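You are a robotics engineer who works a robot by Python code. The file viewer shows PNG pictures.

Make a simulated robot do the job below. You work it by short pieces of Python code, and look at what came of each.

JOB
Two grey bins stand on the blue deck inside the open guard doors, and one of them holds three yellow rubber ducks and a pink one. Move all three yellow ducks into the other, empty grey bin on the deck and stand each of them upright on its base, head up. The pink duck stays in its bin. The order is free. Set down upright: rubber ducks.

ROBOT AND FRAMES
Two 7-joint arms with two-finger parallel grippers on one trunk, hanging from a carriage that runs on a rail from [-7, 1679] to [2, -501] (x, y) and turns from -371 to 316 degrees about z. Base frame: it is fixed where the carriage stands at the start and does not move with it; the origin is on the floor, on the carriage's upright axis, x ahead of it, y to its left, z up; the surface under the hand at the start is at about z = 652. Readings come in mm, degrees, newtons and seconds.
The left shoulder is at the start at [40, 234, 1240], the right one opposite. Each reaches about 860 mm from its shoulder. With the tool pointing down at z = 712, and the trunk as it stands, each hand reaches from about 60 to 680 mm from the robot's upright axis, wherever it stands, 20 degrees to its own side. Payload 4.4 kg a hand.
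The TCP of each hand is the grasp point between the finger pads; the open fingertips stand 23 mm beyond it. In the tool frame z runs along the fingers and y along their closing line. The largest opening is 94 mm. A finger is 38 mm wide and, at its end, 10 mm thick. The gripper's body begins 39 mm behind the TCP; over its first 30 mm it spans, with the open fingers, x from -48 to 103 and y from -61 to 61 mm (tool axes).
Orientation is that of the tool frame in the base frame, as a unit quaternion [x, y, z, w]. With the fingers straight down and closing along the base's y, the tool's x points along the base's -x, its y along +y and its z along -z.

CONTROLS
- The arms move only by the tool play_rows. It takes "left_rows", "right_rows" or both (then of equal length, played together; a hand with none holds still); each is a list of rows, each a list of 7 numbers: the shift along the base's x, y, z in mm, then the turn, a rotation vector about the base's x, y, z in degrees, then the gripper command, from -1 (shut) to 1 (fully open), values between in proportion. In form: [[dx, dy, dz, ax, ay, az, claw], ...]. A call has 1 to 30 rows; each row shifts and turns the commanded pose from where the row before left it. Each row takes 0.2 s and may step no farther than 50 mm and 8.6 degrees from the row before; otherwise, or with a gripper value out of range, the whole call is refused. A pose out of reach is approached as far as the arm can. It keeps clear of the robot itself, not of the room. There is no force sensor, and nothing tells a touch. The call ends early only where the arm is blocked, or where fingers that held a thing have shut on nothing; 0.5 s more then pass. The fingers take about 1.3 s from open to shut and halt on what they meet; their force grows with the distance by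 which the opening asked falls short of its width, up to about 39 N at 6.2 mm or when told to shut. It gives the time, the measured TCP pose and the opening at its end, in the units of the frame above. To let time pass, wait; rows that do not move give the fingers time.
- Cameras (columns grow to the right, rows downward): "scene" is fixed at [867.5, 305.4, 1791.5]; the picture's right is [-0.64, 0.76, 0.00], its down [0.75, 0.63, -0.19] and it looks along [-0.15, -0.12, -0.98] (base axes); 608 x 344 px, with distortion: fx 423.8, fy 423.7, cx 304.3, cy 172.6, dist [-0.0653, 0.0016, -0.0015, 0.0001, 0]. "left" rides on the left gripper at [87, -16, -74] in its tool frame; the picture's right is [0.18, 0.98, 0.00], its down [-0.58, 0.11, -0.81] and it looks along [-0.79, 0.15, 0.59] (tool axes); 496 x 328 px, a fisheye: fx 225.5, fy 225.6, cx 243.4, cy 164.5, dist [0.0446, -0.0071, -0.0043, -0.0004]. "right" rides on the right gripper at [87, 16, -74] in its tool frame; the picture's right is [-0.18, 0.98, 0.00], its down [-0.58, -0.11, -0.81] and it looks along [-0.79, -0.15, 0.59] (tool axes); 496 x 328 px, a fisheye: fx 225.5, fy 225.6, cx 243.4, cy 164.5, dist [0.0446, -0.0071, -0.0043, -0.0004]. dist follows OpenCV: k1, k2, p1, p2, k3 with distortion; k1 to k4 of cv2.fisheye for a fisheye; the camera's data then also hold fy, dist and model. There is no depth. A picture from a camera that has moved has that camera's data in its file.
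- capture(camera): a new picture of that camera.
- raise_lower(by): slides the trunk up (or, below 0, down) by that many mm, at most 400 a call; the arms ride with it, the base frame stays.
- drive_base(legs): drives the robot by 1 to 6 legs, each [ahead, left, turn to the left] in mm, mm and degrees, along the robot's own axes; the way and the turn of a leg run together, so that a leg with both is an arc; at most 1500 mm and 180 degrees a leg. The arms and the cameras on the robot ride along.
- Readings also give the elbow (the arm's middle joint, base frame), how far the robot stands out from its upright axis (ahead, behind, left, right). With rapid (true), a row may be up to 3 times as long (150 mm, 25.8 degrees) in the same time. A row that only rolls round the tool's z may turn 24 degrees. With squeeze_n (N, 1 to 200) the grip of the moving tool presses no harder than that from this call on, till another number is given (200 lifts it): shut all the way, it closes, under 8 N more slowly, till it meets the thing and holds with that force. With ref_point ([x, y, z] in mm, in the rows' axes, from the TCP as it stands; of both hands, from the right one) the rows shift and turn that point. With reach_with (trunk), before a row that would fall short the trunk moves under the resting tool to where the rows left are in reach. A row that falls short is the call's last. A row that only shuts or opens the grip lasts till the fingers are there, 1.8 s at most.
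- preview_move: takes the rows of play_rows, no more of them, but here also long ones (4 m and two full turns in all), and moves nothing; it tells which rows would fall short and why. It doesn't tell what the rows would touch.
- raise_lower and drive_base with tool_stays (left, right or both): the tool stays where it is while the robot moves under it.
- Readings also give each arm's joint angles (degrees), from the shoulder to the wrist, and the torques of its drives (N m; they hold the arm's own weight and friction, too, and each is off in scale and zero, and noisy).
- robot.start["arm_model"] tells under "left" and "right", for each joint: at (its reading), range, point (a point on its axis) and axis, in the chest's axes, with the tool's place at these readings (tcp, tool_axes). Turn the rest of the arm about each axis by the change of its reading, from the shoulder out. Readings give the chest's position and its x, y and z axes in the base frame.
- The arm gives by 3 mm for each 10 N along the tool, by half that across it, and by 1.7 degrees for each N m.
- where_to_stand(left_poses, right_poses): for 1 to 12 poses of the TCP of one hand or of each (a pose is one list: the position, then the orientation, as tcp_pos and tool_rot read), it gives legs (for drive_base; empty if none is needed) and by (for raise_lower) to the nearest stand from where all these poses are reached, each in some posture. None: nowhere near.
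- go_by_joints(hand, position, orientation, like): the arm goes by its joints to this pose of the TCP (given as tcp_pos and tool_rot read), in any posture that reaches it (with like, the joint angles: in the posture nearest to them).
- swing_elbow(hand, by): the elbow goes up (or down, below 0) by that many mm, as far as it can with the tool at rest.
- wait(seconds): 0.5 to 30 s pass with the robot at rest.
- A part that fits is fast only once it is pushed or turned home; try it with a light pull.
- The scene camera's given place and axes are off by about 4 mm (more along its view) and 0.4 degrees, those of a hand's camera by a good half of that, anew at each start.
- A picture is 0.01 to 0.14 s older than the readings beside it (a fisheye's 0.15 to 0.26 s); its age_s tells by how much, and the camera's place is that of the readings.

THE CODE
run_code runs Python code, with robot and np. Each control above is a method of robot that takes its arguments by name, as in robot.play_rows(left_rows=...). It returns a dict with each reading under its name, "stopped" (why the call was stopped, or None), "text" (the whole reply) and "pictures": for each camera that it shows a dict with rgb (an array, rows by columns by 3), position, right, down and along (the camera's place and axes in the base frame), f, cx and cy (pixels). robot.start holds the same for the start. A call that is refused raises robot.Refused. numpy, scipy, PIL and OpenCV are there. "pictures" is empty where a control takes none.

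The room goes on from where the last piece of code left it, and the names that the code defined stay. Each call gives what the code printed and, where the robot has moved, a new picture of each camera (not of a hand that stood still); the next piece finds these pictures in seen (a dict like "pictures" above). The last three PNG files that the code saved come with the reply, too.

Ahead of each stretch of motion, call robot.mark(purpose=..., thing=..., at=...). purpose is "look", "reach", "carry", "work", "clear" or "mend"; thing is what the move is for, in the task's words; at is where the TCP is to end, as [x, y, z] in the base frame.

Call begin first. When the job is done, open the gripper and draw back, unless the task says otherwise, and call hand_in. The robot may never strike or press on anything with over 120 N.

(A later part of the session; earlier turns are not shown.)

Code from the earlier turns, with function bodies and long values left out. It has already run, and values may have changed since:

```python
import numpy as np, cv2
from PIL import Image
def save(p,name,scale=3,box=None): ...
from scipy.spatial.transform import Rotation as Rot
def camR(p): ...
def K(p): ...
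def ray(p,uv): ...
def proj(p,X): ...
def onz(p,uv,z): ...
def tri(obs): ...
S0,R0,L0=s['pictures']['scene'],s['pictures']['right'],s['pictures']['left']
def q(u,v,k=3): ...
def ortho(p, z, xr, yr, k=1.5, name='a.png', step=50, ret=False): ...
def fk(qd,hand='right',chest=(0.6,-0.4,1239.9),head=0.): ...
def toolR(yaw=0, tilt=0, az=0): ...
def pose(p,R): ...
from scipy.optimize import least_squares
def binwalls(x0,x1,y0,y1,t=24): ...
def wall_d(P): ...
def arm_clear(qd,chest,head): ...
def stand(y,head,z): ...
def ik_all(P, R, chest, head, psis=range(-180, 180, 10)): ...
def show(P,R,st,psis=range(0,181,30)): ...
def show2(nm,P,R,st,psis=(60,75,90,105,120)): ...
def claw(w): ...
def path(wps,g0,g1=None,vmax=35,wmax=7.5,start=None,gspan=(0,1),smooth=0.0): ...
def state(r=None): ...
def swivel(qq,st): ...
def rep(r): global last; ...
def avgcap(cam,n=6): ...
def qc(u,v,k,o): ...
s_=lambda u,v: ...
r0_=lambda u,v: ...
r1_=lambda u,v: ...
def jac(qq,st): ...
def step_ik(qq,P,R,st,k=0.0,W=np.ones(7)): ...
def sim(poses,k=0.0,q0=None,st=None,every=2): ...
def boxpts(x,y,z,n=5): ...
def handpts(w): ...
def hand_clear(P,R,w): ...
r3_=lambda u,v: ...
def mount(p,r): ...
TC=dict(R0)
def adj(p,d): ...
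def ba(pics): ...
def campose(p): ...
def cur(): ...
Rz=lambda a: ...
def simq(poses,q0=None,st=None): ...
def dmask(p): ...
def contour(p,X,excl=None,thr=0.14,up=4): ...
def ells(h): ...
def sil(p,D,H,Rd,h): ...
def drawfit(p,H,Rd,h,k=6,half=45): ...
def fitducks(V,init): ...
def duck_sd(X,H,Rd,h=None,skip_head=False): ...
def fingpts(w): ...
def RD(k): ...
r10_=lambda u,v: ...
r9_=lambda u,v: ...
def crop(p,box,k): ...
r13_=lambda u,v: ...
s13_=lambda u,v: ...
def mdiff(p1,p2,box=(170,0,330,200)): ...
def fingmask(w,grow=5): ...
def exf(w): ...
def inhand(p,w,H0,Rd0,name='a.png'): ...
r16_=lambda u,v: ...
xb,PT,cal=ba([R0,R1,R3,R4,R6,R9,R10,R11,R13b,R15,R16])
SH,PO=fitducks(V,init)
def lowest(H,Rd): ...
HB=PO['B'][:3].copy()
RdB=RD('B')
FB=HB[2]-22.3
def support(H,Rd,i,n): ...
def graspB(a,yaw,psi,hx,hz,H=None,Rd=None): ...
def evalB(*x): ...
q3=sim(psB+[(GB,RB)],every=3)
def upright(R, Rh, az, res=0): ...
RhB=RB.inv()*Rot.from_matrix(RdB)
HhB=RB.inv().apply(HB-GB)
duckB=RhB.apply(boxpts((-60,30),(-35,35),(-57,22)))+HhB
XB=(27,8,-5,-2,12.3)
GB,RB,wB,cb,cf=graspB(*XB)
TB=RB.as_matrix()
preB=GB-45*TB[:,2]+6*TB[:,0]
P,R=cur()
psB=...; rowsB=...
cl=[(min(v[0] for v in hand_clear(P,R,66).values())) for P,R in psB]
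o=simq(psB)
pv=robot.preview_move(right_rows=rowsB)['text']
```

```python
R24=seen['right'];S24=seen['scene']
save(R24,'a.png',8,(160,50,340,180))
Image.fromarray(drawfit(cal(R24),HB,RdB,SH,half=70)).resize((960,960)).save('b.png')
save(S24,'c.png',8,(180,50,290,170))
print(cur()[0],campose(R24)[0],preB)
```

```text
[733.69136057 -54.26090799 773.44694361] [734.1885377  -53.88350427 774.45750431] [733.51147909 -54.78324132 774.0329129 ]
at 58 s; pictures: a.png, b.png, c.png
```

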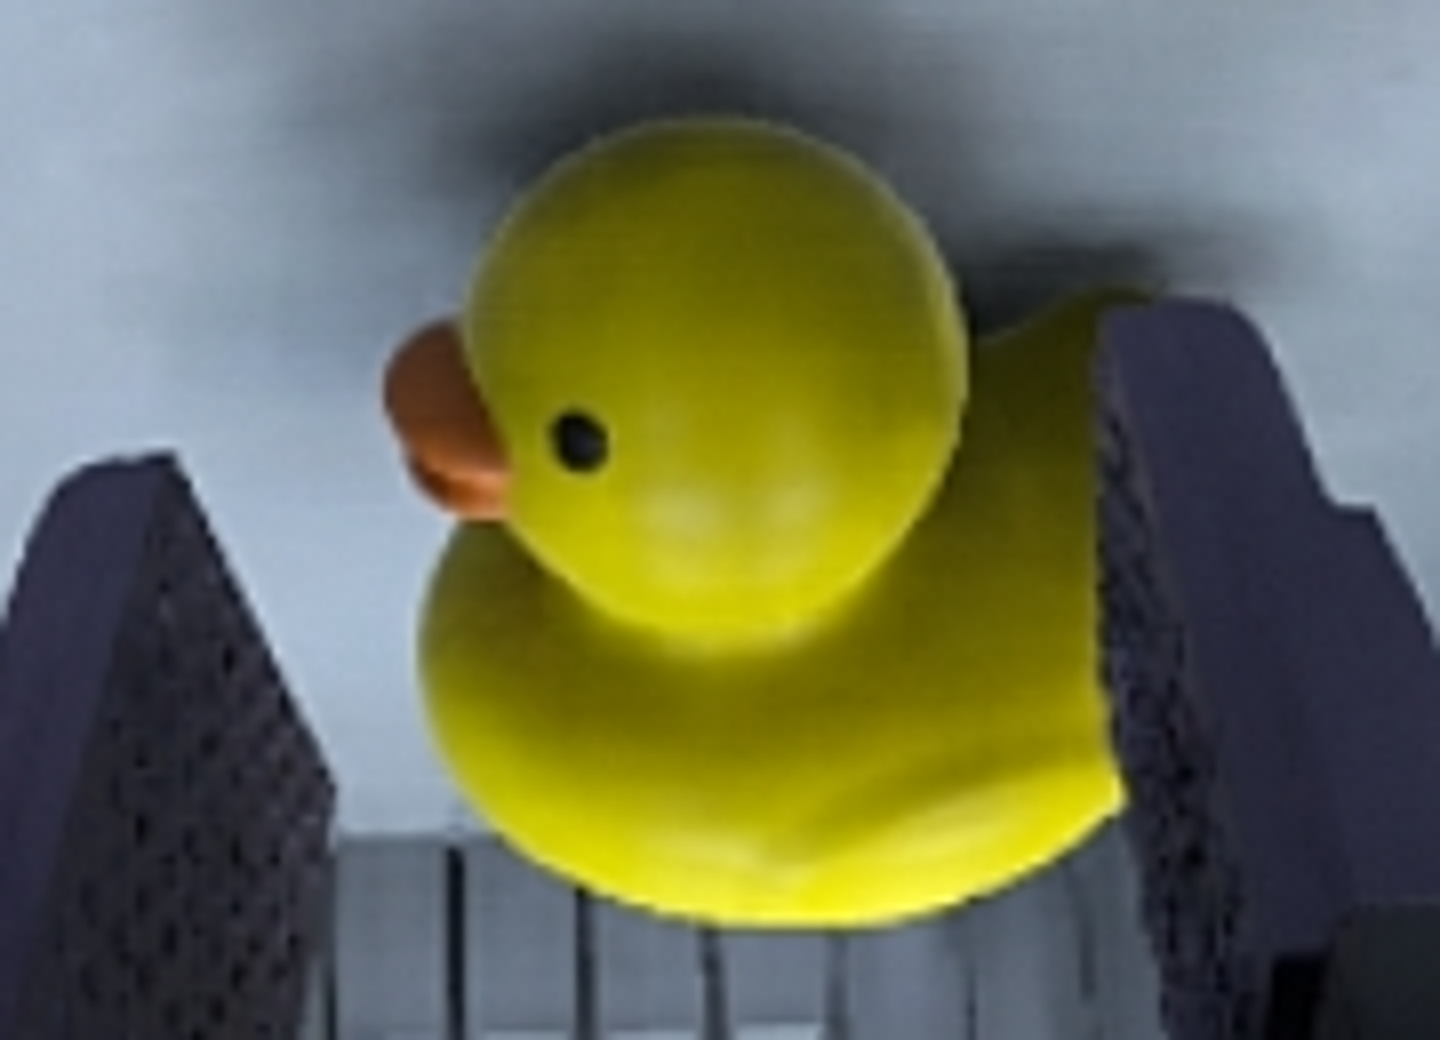

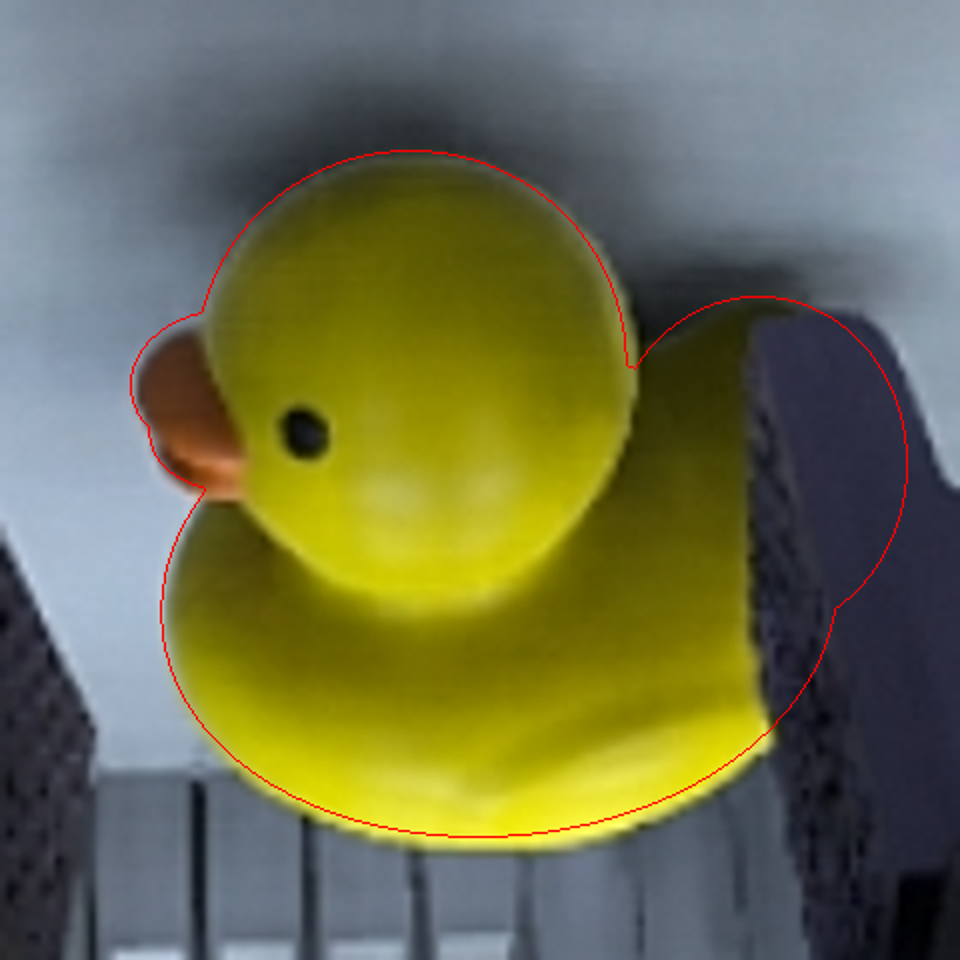

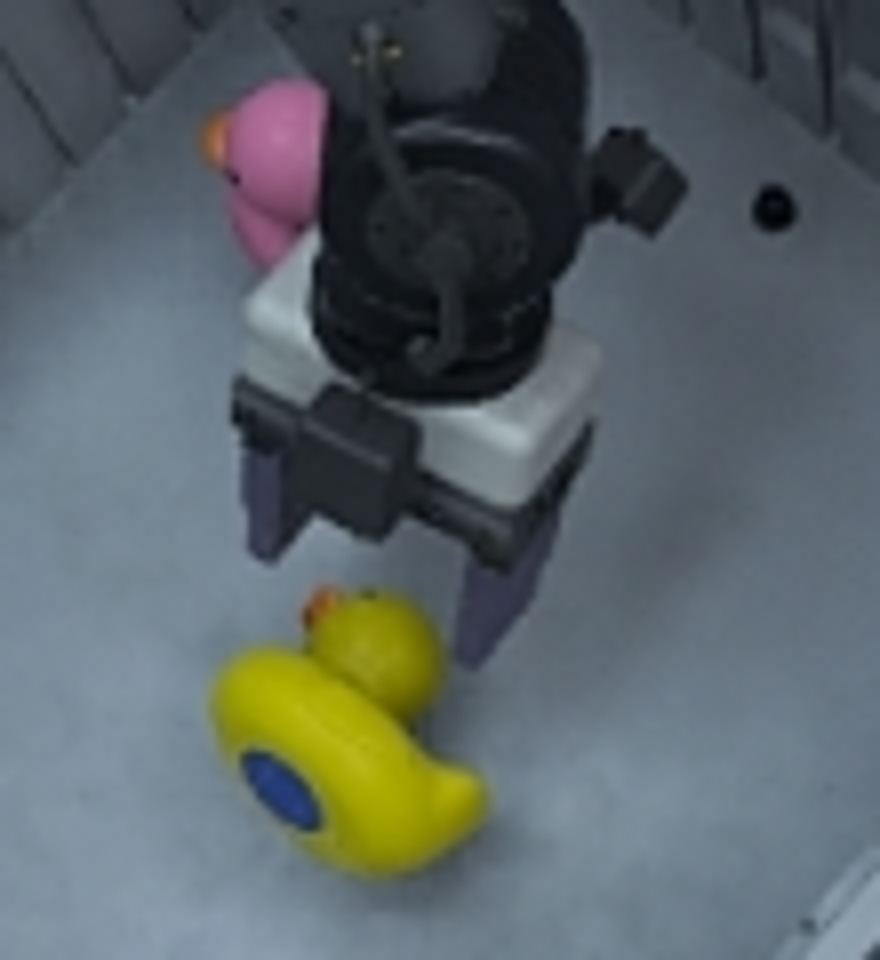

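```python
c=cal(R24);D=ray(c,contour(c,HB,exf(62)))
o=least_squares(lambda x:np.r_[(sil(c,D,HB+x[:3],Rot.from_rotvec(np.radians(x[3:])).as_matrix()@RdB,SH)-.1)/.6,x[:3]/1.2,x[3:]/1.0],np.zeros(6),loss='soft_l1');print(o.x.round(2),o.cost)
HB=HB+o.x[:3];RdB=Rot.from_rotvec(np.radians(o.x[3:])).as_matrix()@RdB;FB=HB[2]-22.3
XB=(27,8,-5,-2.3,12)
print(np.round(evalB(*XB),1));GB,RB,wB,cb,cf=graspB(*XB);TB=RB.as_matrix()
P,R=campose(R24)
rows,ps=path([(GB-18*TB[:,2]+3*TB[:,0],RB),(GB,RB)],claw(62),vmax=16,start=(P,R))
print([round(duck_sd(R.apply(fingpts(62))+P,HB,RdB).min(),1) for P,R in ps],GB)
r25=rep(robot.play_rows(right_rows=rows))
R25=robot.capture(camera='right')['pictures']['right']
Hh,Rh=inhand(R25,62,RB.inv().apply(HB-GB),RB.inv()*Rot.from_matrix(RdB));print('planned',RB.inv().apply(HB-GB))
save(robot.capture(camera='scene')['pictures']['scene'],'c.png',10,(185,85,275,170))
```

```text
[-0.04  0.85  1.56 -0.77 -0.98 -0.04] 8.162246839681686
[11.   1.6  1.3 10.7 49.5 42.2]
[np.float64(12.3), np.float64(7.0), np.float64(4.9), np.float64(3.1), np.float64(0.9)] [758.77854293 -49.85613796 737.80428206]
stopped None t 60.1
  right_tcp_pos [757.6, -49.7, 736.1]
  right_tool_rot [-0.112, 0.966, 0.008, 0.234]
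  right_gripper_width 62.2
  right_joint angles [40.3, 84.8, -107.9, 81.2, 22.8, -20.9, 118.7]
  right_joint torques [5.37, 15.27, 4.33, -2.59, -0.1, -0.25, 0.19]
  right_elbow [587.1, -153.8, 1178.7]
  robot x, y, heading [-1.1, 3.2, 68.0]
  chest position [0.7, 0.6, 1233.2]
  swivel,L (29.0, 573) {'up': 257, 'el': 219, 'fo': 109, 'wr': 104}
in hand: head [-3.4  0.3 14.6] turn [ 0.2 -0.8 -1. ] cost 4.9 38
planned [-2.3         2.50852322 12.        ]
at 60 s; pictures: scene, right, a.png, c.png
```

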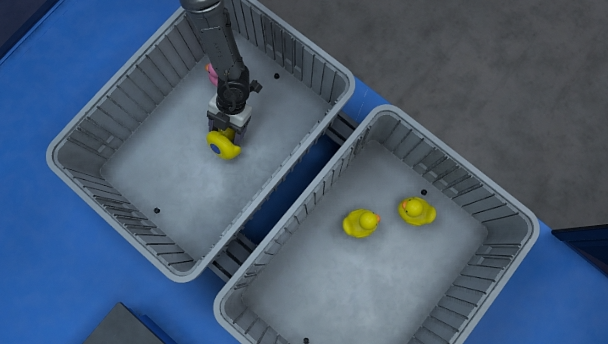

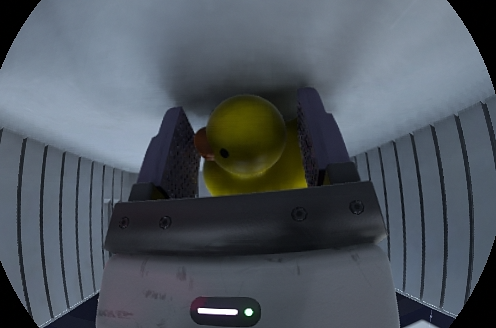

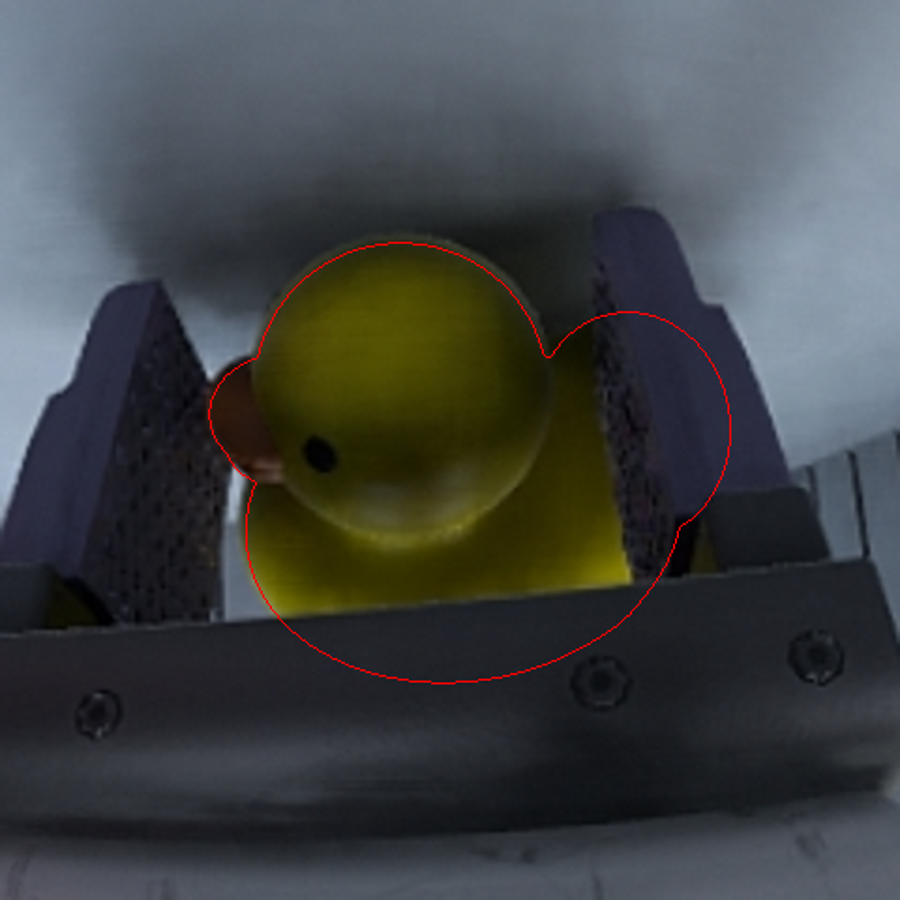

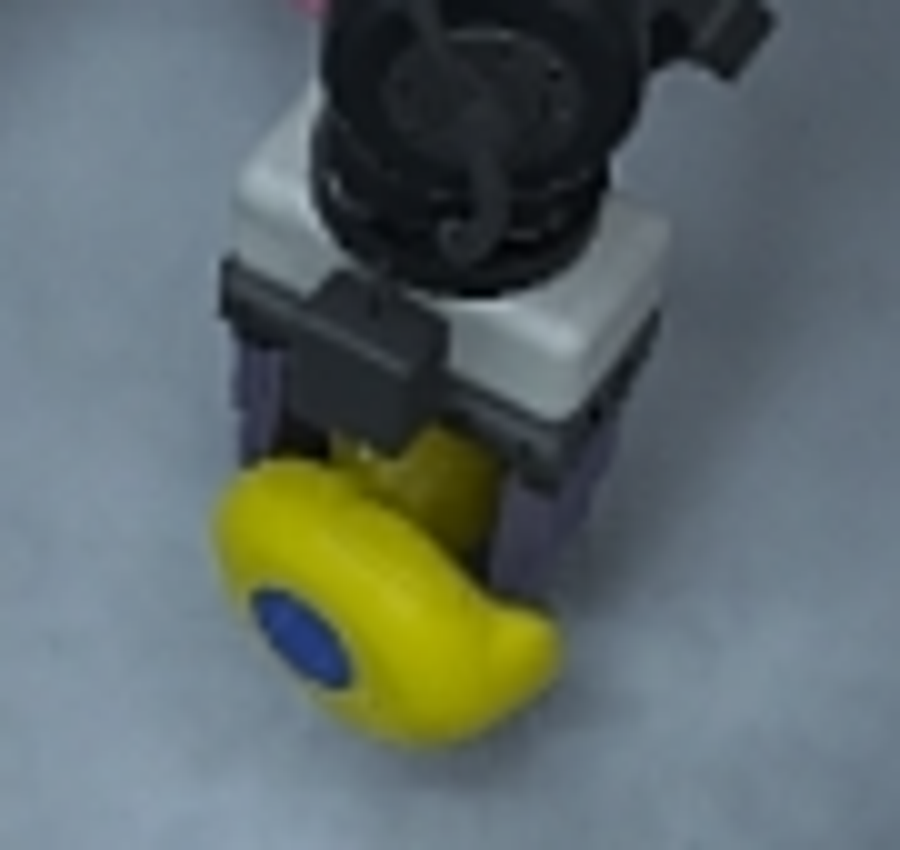

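```python
r26=rep(robot.play_rows(right_rows=[[0,0,0,0,0,0,-1]],squeeze_n=32))
R26=robot.capture(camera='right')['pictures']['right'];S26=robot.capture(camera='scene')['pictures']['scene']
def bright(p,g=0.6):
    o=dict(p);o['rgb']=(255*(np.asarray(p['rgb'])/255.)**g).astype(np.uint8);return o
bb=(170,70,330,210)
Image.fromarray(np.hstack([crop(bright(R25),bb,6),crop(bright(R26),bb,6)])).save('a.png')
save(S26,'c.png',10,(185,85,275,170))
```

```text
stopped None t 61.3
  right_tcp_pos [757.6, -49.7, 736.2]
  right_tool_rot [-0.107, 0.966, 0.007, 0.234]
  right_gripper_width 48.4
  right_joint angles [40.3, 84.8, -107.8, 81.3, 23.2, -21.1, 118.7]
  right_joint torques [6.06, 15.99, 4.27, -2.74, -0.06, -0.3, 0.09]
  right_elbow [587.1, -153.8, 1178.7]
  robot x, y, heading [-1.1, 3.2, 68.0]
  chest position [0.7, 0.6, 1233.2]
  swivel,L (29.1, 573) {'up': 257, 'el': 219, 'fo': 108, 'wr': 104}
at 61 s; pictures: scene, right, a.png, c.png
```

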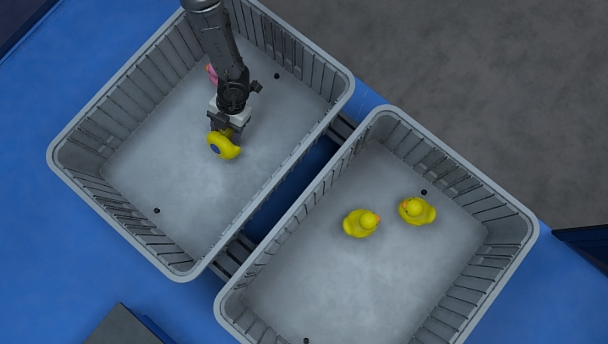

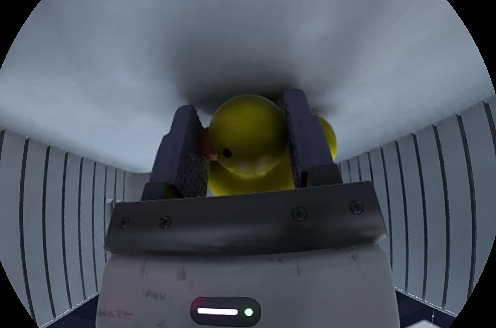

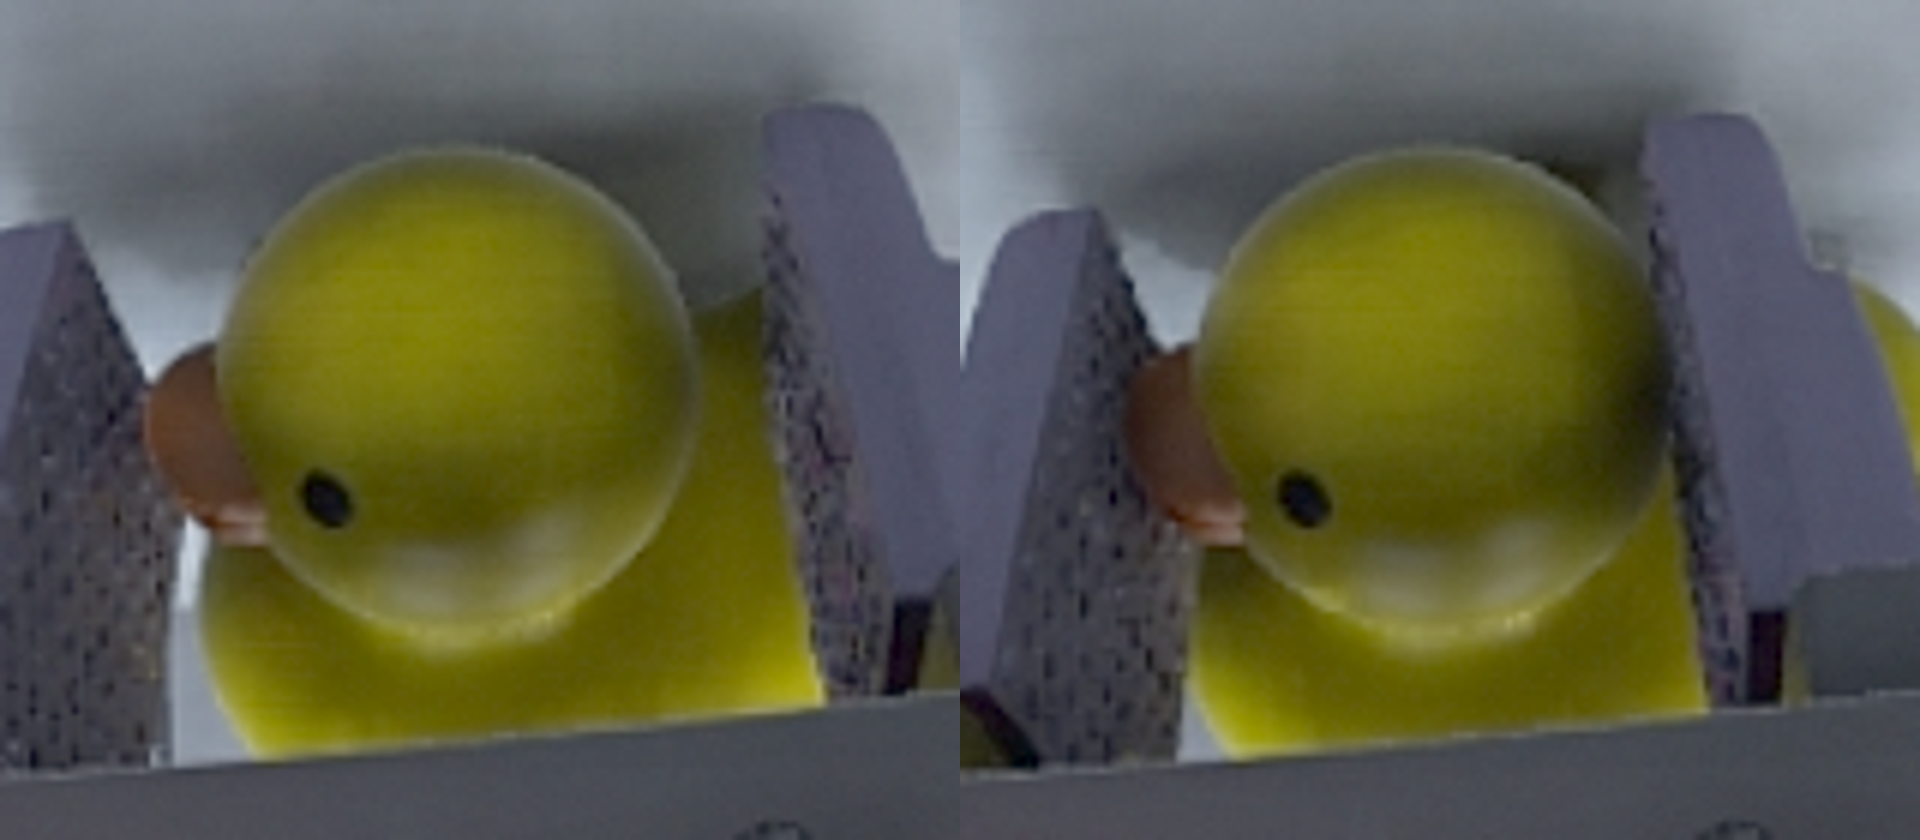

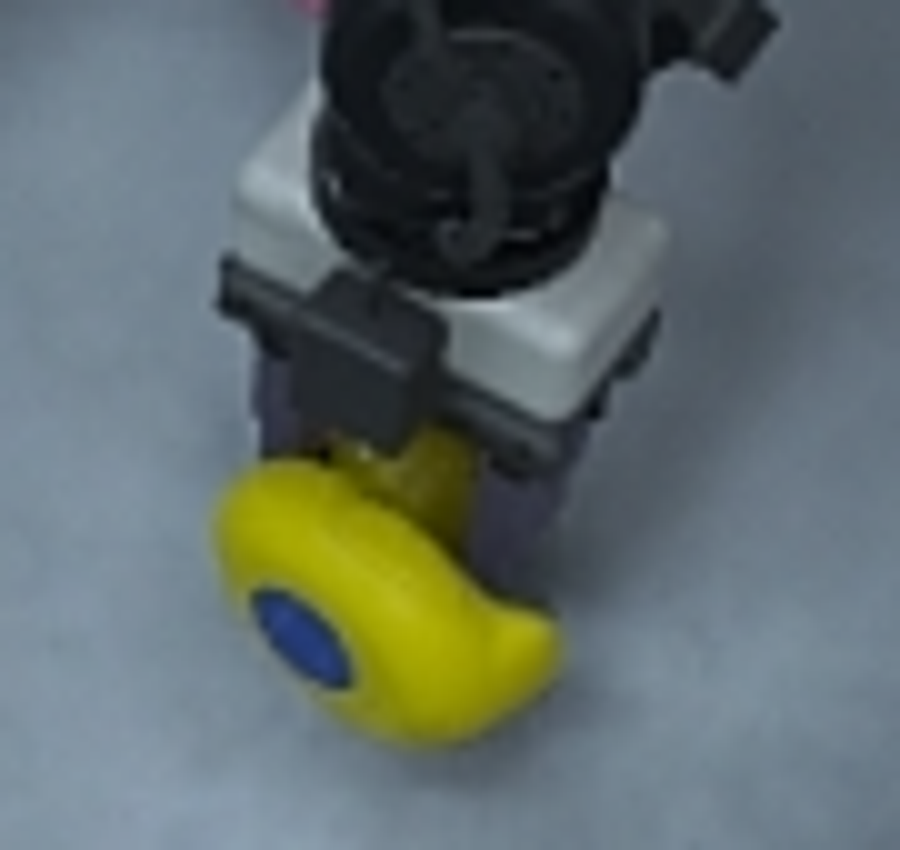

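```python
def eye(p,c=(227,153),h=7):
    im=np.asarray(p['rgb']).astype(float)[c[1]-h:c[1]+h+1,c[0]-h:c[0]+h+1];g=im[...,0]+im[...,1]
    m=g<(np.percentile(g,10)+np.percentile(g,70))/2;return (np.argwhere(m).mean(0)[::-1]-h+c).round(2)
Pg,Rg=cur();Pc,Rc=campose(R26);print(Pg,Pc);Pg=(Pg+Pc)/2;Rg=Rot.concatenate([Rg,Rc]).mean()
RhB=Rg.inv()*Rot.from_matrix(RdB);HhB=Rg.inv().apply(HB-Pg);print(HhB)
c=adj(TC,xb[6:12]);uv=np.array(qc(1436-960,390,6,(170,70)));a=np.arccos(ray(c,uv+[242/6,0])@ray(c,uv-[242/6,0]))/2;print('head in hand by picture',c['position']+ray(c,uv)*22.45/np.sin(a))
PB=np.array([885,530,761.])
robot.mark(purpose='carry',thing='yellow duck, to stand it upright in the other grey bin',at=PB.tolist())
rows,ps=path([(Pg+[-2,0,50],Rg)],-1,vmax=24,start=(Pg,Rg))
r27=rep(robot.play_rows(right_rows=rows))
R27=robot.capture(camera='right')['pictures']['right'];print(eye(R26),eye(R27))
RBp=upright(Rg,RhB,4,1);top=np.array([850,-20,1000.])
if r27['stopped'] is None and np.linalg.norm(eye(R26)-eye(R27))<1.0 and r27['right_gripper_width']>47.9:
    rows,ps=path([((775,-45,880),toolR(55,40,5)),((815,-35,960),toolR(120,62,5)),(top,RBp)],-1,vmax=45,wmax=8.3)
    duckB=RhB.apply(boxpts((-60,30),(-35,35),(-57,22)))+HhB
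    cl=np.min([(min(v[0] for v in hand_clear(P,R,50).values()),int(wall_d(R.apply(duckB)+P).min())) for P,R in ps],0);o=simq(ps);print(cl,o)
    pv=robot.preview_move(right_rows=rows)['text'];print(len(rows),pv)
    if pv.startswith('every') and cl.min()>25 and o[1]>25 and o[2]<1:
        r28=rep(robot.play_rows(right_rows=rows))
        R28=robot.capture(camera='right')['pictures']['right'];print(eye(R28))
        Image.fromarray(np.hstack([crop(bright(R26),bb,4),crop(bright(R27),bb,4),crop(bright(R28),bb,4)])).save('a.png')
```

```text
[757.59625965 -50.22973256 736.54474184] [756.96446755 -50.81369239 737.27006533]
[-4.09990561  2.81934335 11.92703381]
head in hand by picture [-1.9575635   2.52260484 13.69181134]
stopped None t 62.5
  right_tcp_pos [755.7, -49.4, 787.0]
  right_tool_rot [-0.107, 0.966, 0.007, 0.234]
  right_gripper_width 48.4
  right_joint angles [43.3, 92.2, -104.9, 89.5, 31.7, -24.7, 106.9]
  right_joint torques [4.22, 14.63, 5.16, -2.43, -0.12, -0.45, 0.2]
  right_elbow [580.8, -186.5, 1217.9]
  robot x, y, heading [-1.1, 3.2, 68.0]
  chest position [0.7, 0.6, 1233.2]
  swivel,L (34.9, 542) {'up': 287, 'el': 255, 'fo': 118, 'wr': 106}
[226.69 152.75] [226.77 152.85]
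[93 89] (array([ 21.34739149, 100.1971151 , -74.76871138,  98.00838986, -16.8648182 , -70.16941593, -44.71623273]), np.float64(106.12340832607885), np.float64(5.288772488296745e-13))
26 every row is in reach
stopped None t 68.2
  right_tcp_pos [848.6, -21.2, 999.5]
  right_tool_rot [0.722, 0.1, 0.683, 0.041]
  right_gripper_width 48.4
  right_joint angles [23.2, 100.1, -76.3, 97.9, -17.4, -69.9, -45.1]
  right_joint torques [5.7, 19.95, 6.87, -3.41, -0.39, -1.01, 0.04]
  right_elbow [577.8, -196.0, 1266.4]
  robot x, y, heading [-1.1, 3.2, 68.0]
  chest position [0.6, 0.6, 1233.3]
  swivel,L (41.6, 508) {'up': 321, 'el': 306, 'fo': 154, 'wr': 142}
[226.82 153.08]
at 68 s; pictures: scene, right, a.png
```

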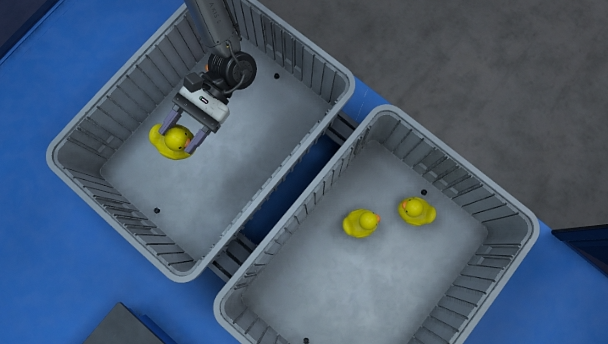

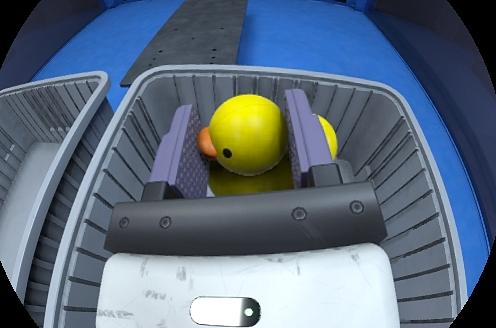

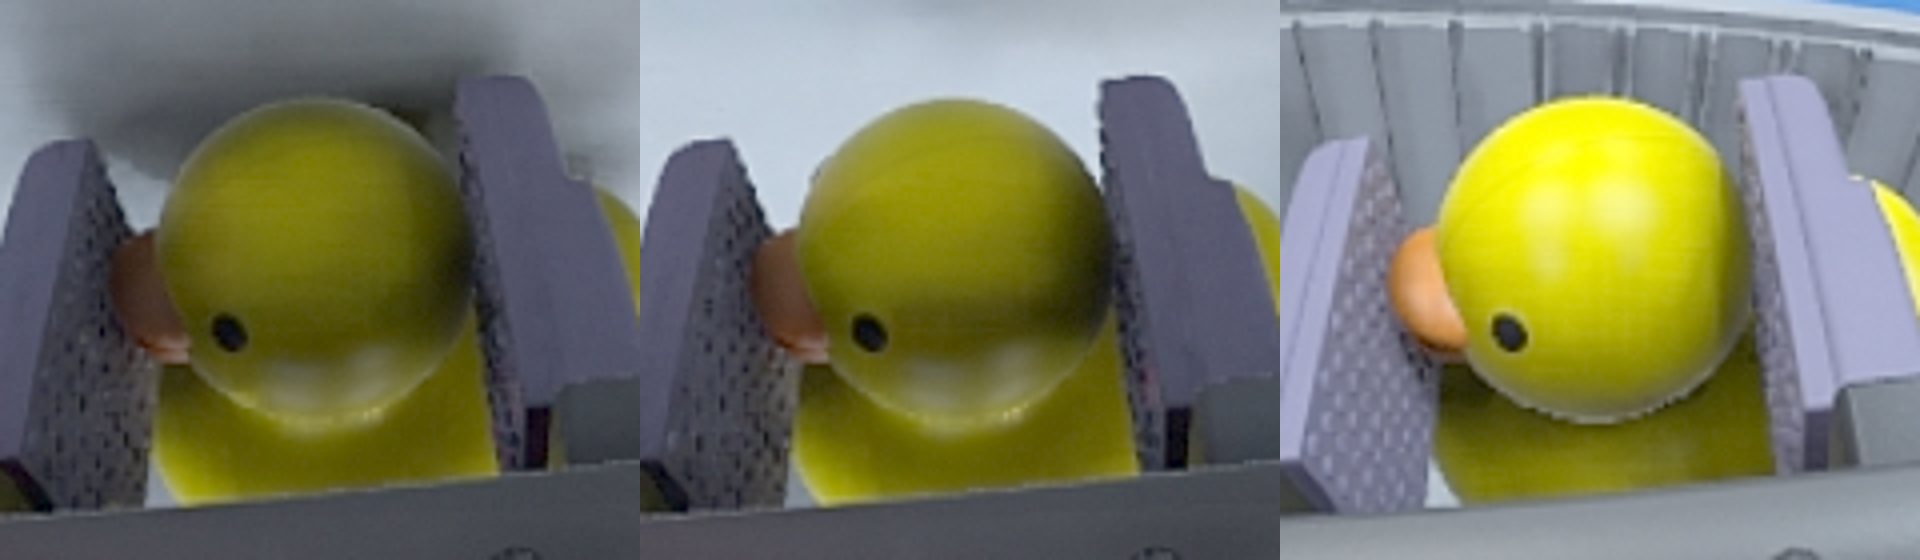

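```python
S28=seen['scene']
d=540;a=np.radians(90.24-68.0)
r29=rep(robot.drive_base(legs=[[float(d*np.cos(a)),float(d*np.sin(a)),0]]))
print(r29['text'])
```

```text
stopped None t 71.4
  right_tcp_pos [847.2, 527.3, 1000.7]
  right_tool_rot [0.722, 0.097, 0.683, 0.045]
  right_gripper_width 48.4
  right_joint angles [23.3, 100.1, -76.3, 97.9, -16.9, -70.1, -45.4]
  right_joint torques [5.22, 19.01, 5.91, -2.77, -0.62, -0.94, 0.1]
  right_elbow [572.4, 351.0, 1269.3]
  robot x, y, heading [-1.8, 546.1, 68.1]
  chest position [-1.8, 547.1, 1233.4]
  swivel,L (41.7, 508) {'up': 321, 'el': 306, 'fo': 120, 'wr': 108}
t: 71.4
left_tcp_pos: [-55.1, 1022.6, 991.4]
left_tool_rot: [-0.559, 0.829, 0.0, -0.001]
left_gripper_width: 94.1
left_joint angles: [39.7, 42.3, -40.7, 123.3, 64.0, -115.8, 59.1]
left_joint torques: [14.46, 4.57, 6.31, 4.69, -0.02, 0.01, -0.1]
left_elbow: [-345.6, 951.2, 1026.6]
right_tcp_pos: [847.2, 527.3, 1000.7]
right_tool_rot: [0.722, 0.097, 0.683, 0.045]
right_gripper_width: 48.4
right_joint angles: [23.3, 100.1, -76.3, 97.9, -16.9, -70.1, -45.4]
right_joint torques: [5.22, 19.01, 5.91, -2.77, -0.62, -0.94, 0.1]
right_elbow: [572.4, 351.0, 1269.3]
trunk travel left (down, up): [-370.0, 400.0]
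robot x, y, heading: [-1.8, 546.1, 68.1]
stands out: [474.0, 94.0, 552.0, 833.0]
chest position: [-1.8, 547.1, 1233.4]
chest axes: [[0.3741, 0.9274, -0.0006], [-0.9274, 0.3741, -0.0005], [-0.0003, 0.0008, 1.0]]
at 71 s; pictures: scene, right, left
```

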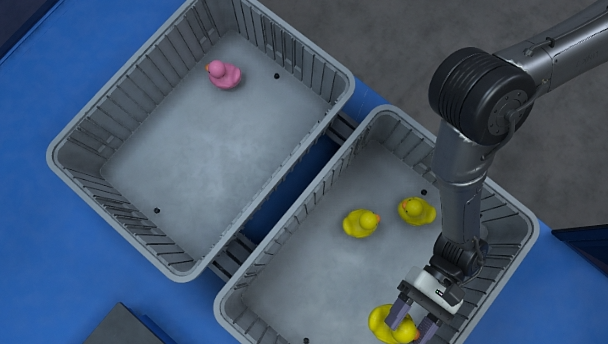

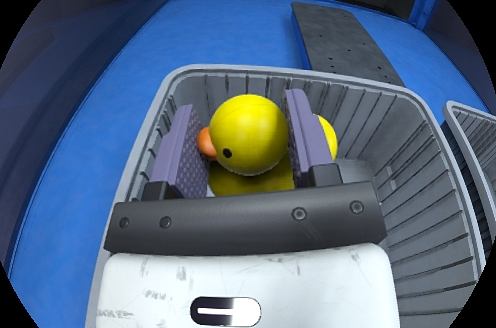

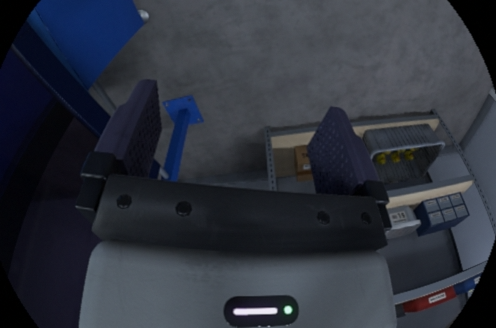

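```python
R29=seen['right'];S29=seen['scene'];print(eye(R29))
def fit_standing(p,x,y,yaw):
    c=cal(p);D=ray(c,contour(c,(x,y,745)))
    o=least_squares(lambda v:sil(c,D,np.r_[v[:2],756.7],Rz(v[2]).as_matrix(),SH)-1.0,[x,y,yaw],loss='soft_l1');return o.x,o.cost
dC=fit_standing(S29,620,435,-69);dA=fit_standing(S29,707,372,146);print(dC,dA)
HhB=np.array([-2.8,2.6,12.9]);RBp=upright(Rg,RhB,4,0)
PB=np.array([885,535,756.7-RBp.apply(HhB)[2]]);print(PB,hand_clear(PB,RBp,66))
rows,ps=path([((872,534,880),RBp),(PB+[0,0,15],RBp)],-1,vmax=38)
o=simq(ps+[(PB,RBp)]);st=state();print(o,swivel(o[0],st))
_,_,pj,_=fk(o[0],chest=st[0],head=st[1]);X=np.concatenate([RBp.apply(v)+PB for v in handpts(66).values()]);F=pj[5]+np.linspace(0,1,10)[:,None]*(pj[4]-pj[5])
cl=[]
for dd,_ in (dC,dA):
    H=np.r_[dd[:2],756.7];Rd=Rz(dd[2]).as_matrix();cl+=[duck_sd(X,H,Rd).min(),duck_sd(F,H,Rd).min()-58]
print(np.round(cl))
pv=robot.preview_move(right_rows=rows+[[0,0,-15,0,0,0,-1]])['text'];print(len(rows),pv)
if pv.startswith('every') and min(cl)>20 and o[1]>20 and o[2]<1:
    r30=rep(robot.play_rows(right_rows=rows))
```

```text
[226.78 152.94]
(array([618.70111783, 436.43892346, -67.77854689]), np.float64(4.720980327414583)) (array([713.20858855, 371.21179278, 144.09654536]), np.float64(5.157176845407338))
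[885.         535.         759.53261819] {'fing': (54, 28), 'body': (52, 8), 'neck': (72, 23), 'cam': (92, 140)}
(array([ 20.2131365 ,  59.66307723, -80.783748  ,  40.08262978, -30.73786866, -58.22065826, -26.80001316]), np.float64(58.34198787716173), np.float64(5.084229945850415e-13)) (40.3, 679)
[76. 20. 68. 25.]
8 every row is in reach
stopped None t 73.6
  right_tcp_pos [885.7, 534.6, 773.2]
  right_tool_rot [0.716, 0.095, 0.69, 0.042]
  right_gripper_width 48.4
  right_joint angles [19.1, 62.8, -77.9, 45.5, -30.8, -59.6, -29.3]
  right_joint torques [8.84, 19.61, 3.74, -3.98, -0.15, -1.13, 0.02]
  right_elbow [551.1, 443.7, 1048.6]
  robot x, y, heading [-1.8, 546.6, 68.1]
  chest position [-2.4, 548.3, 1233.1]
  swivel,L (42.2, 670) {'up': 132, 'el': 84, 'fo': 68, 'wr': 56}
at 74 s; pictures: scene, right
```

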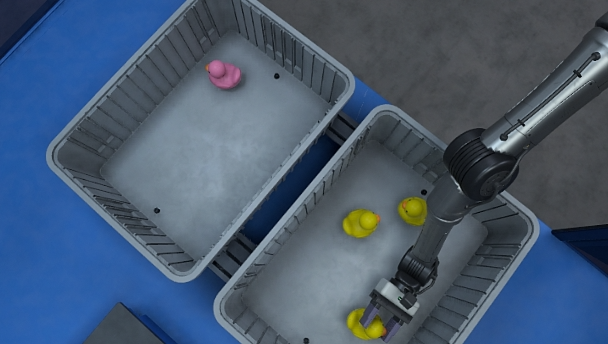

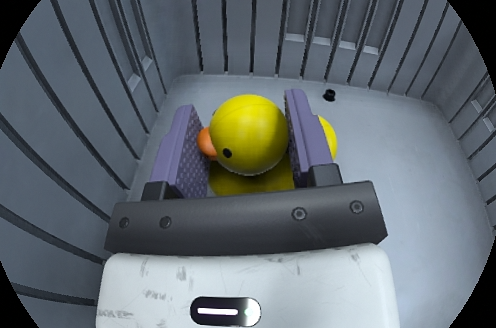

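```python
R30=seen['right'];print(eye(R30))
P,R=cur();Pc,Rc=campose(R30);print(P,Pc);P=(P+Pc)/2
rows,ps=path([((P[0],P[1],PB[2]-0.3),R)],-1,vmax=10,start=(P,R))
r31=rep(robot.play_rows(right_rows=rows))
R31=robot.capture(camera='right')['pictures']['right'];print(eye(R31),campose(R31)[0])
if r31['stopped'] is None:
    robot.mark(purpose='clear',thing='yellow duck',at=[830,532,1000])
    r32=rep(robot.play_rows(right_rows=[[0,0,0,0,0,0,claw(63)]]))
    R32=robot.capture(camera='right')['pictures']['right']
    Image.fromarray(np.hstack([crop(R30,bb,4),crop(R31,bb,4),crop(R32,bb,4)])).save('a.png')
```

```text
[226.69 152.97]
[885.52351162 535.91968957 773.7673201 ] [884.93800638 535.93522481 775.13307668]
stopped None t 74.8
  right_tcp_pos [885.2, 534.5, 761.6]
  right_tool_rot [0.716, 0.094, 0.691, 0.043]
  right_gripper_width 48.4
  right_joint angles [19.2, 59.6, -78.1, 40.1, -32.2, -58.0, -27.3]
  right_joint torques [6.66, 16.49, 3.44, -3.92, -0.01, -0.36, 0.05]
  right_elbow [541.7, 454.9, 1033.5]
  robot x, y, heading [-2.0, 546.8, 67.7]
  chest position [-2.2, 548.5, 1233.2]
  swivel,L (42.3, 679) {'up': 116, 'el': 66, 'fo': 65, 'wr': 61}
[226.77 152.56] [885.09276742 535.18496233 762.23236611]
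stopped None t 76.4
  right_tcp_pos [884.0, 534.5, 758.6]
  right_tool_rot [0.718, 0.096, 0.688, 0.044]
  right_gripper_width 62.4
  right_joint angles [19.1, 59.6, -78.2, 40.0, -32.1, -57.7, -27.5]
  right_joint torques [7.95, 19.35, 4.16, -4.38, -0.09, -1.06, 0.07]
  right_elbow [543.8, 455.4, 1032.1]
  robot x, y, heading [-2.0, 546.8, 67.7]
  chest position [-2.5, 548.4, 1233.1]
  swivel,L (42.0, 679) {'up': 116, 'el': 66, 'fo': 64, 'wr': 62}
at 76 s; pictures: scene, right, a.png
```

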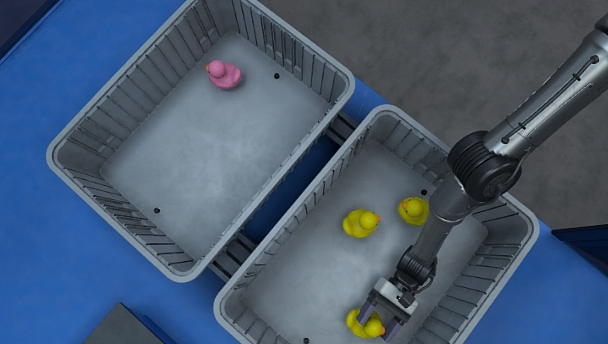

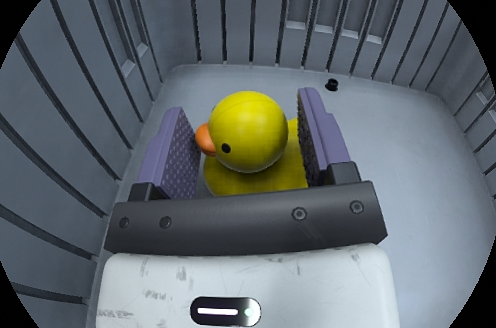

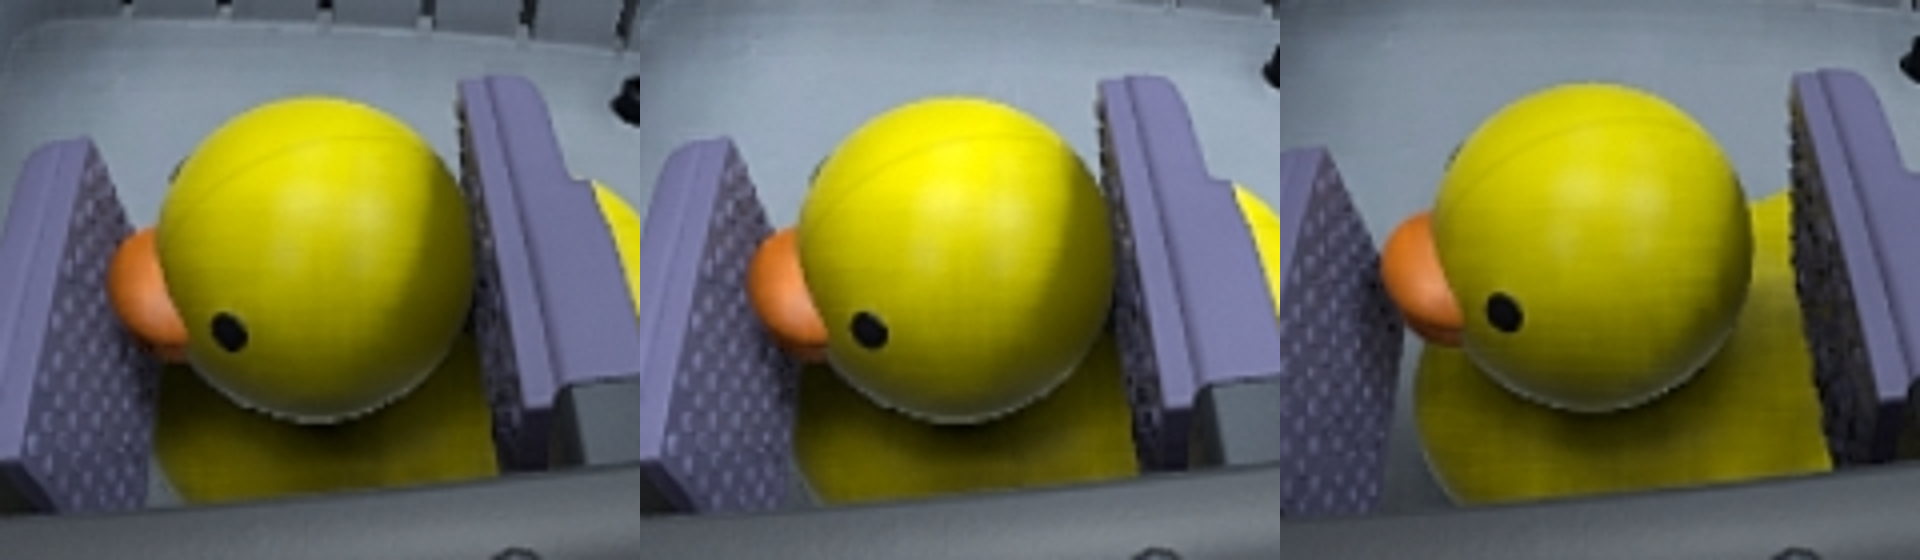

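```python
P,R=cur();Rend=Rot.from_euler('y',30,degrees=True)*R
rows,ps=path([(P+[-16,-1,50],R),((838,532,900),Rot.from_euler('y',12,degrees=True)*R),((785,530,1000),Rend)],claw(63),1,vmax=36,gspan=(.4,.9))
o=simq(ps);cl=min(min(v[0] for v in hand_clear(P_,R_,94).values()) for P_,R_ in ps);print(o,cl,[p[0].round(0).tolist() for p in ps[:5]])
pv=robot.preview_move(right_rows=rows)['text'];print(len(rows),pv)
if pv.startswith('every') and cl>20 and o[1]>20 and o[2]<1:
    robot.mark(purpose='clear',thing='yellow duck',at=[785,530,1000])
    r33=rep(robot.play_rows(right_rows=rows))
    SF=robot.capture(camera='scene')['pictures']['scene'];RF=robot.capture(camera='right')['pictures']['right']
    ims=[]
    for g in ((620,435,-69),(712,372,146),(898,533,80)):
        v,cst=fit_standing(SF,*g);print(v.round(1),round(cst,1));ims.append(drawfit(cal(SF),np.r_[v[:2],756.7],Rz(v[2]).as_matrix(),SH,half=30))
    Image.fromarray(np.hstack(ims)).save('b.png');save(SF,'a.png',3)
    Image.fromarray(np.hstack([crop(S0,(190,45,260,105),8),crop(SF,(190,45,260,105),8)])).save('c.png')
```

```text
(array([ 20.2503349 , 111.35665576, -69.85767163, 112.07936411,  10.41363691, -50.68669465, -57.00483235]), np.float64(61.15049724408175), np.float64(5.684341886080801e-13)) 44 [[880.0, 532.0, 771.0], [873.0, 531.0, 795.0], [863.0, 531.0, 826.0], [853.0, 532.0, 856.0], [843.0, 532.0, 887.0]]
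10 every row is in reach
stopped None t 78.8
  right_tcp_pos [784.6, 531.4, 999.9]
  right_tool_rot [0.871, 0.102, 0.48, 0.015]
  right_gripper_width 93.3
  right_joint angles [22.1, 111.2, -71.3, 112.1, 10.2, -50.8, -57.1]
  right_joint torques [4.15, 18.56, 6.8, -2.66, -0.35, -0.62, 0.05]
  right_elbow [552.9, 336.9, 1338.0]
  robot x, y, heading [-2.0, 546.8, 67.7]
  chest position [-2.4, 548.3, 1233.5]
  swivel,L (42.1, 445) {'up': 355, 'el': 371, 'fo': 178, 'wr': 166}
[618.6 436.4 -68. ] 4.5
[713.3 371.1 144. ] 5.7
[899.9 534.1 110.1] 5.2
at 79 s; pictures: scene, right, b.png, a.png, c.png
```

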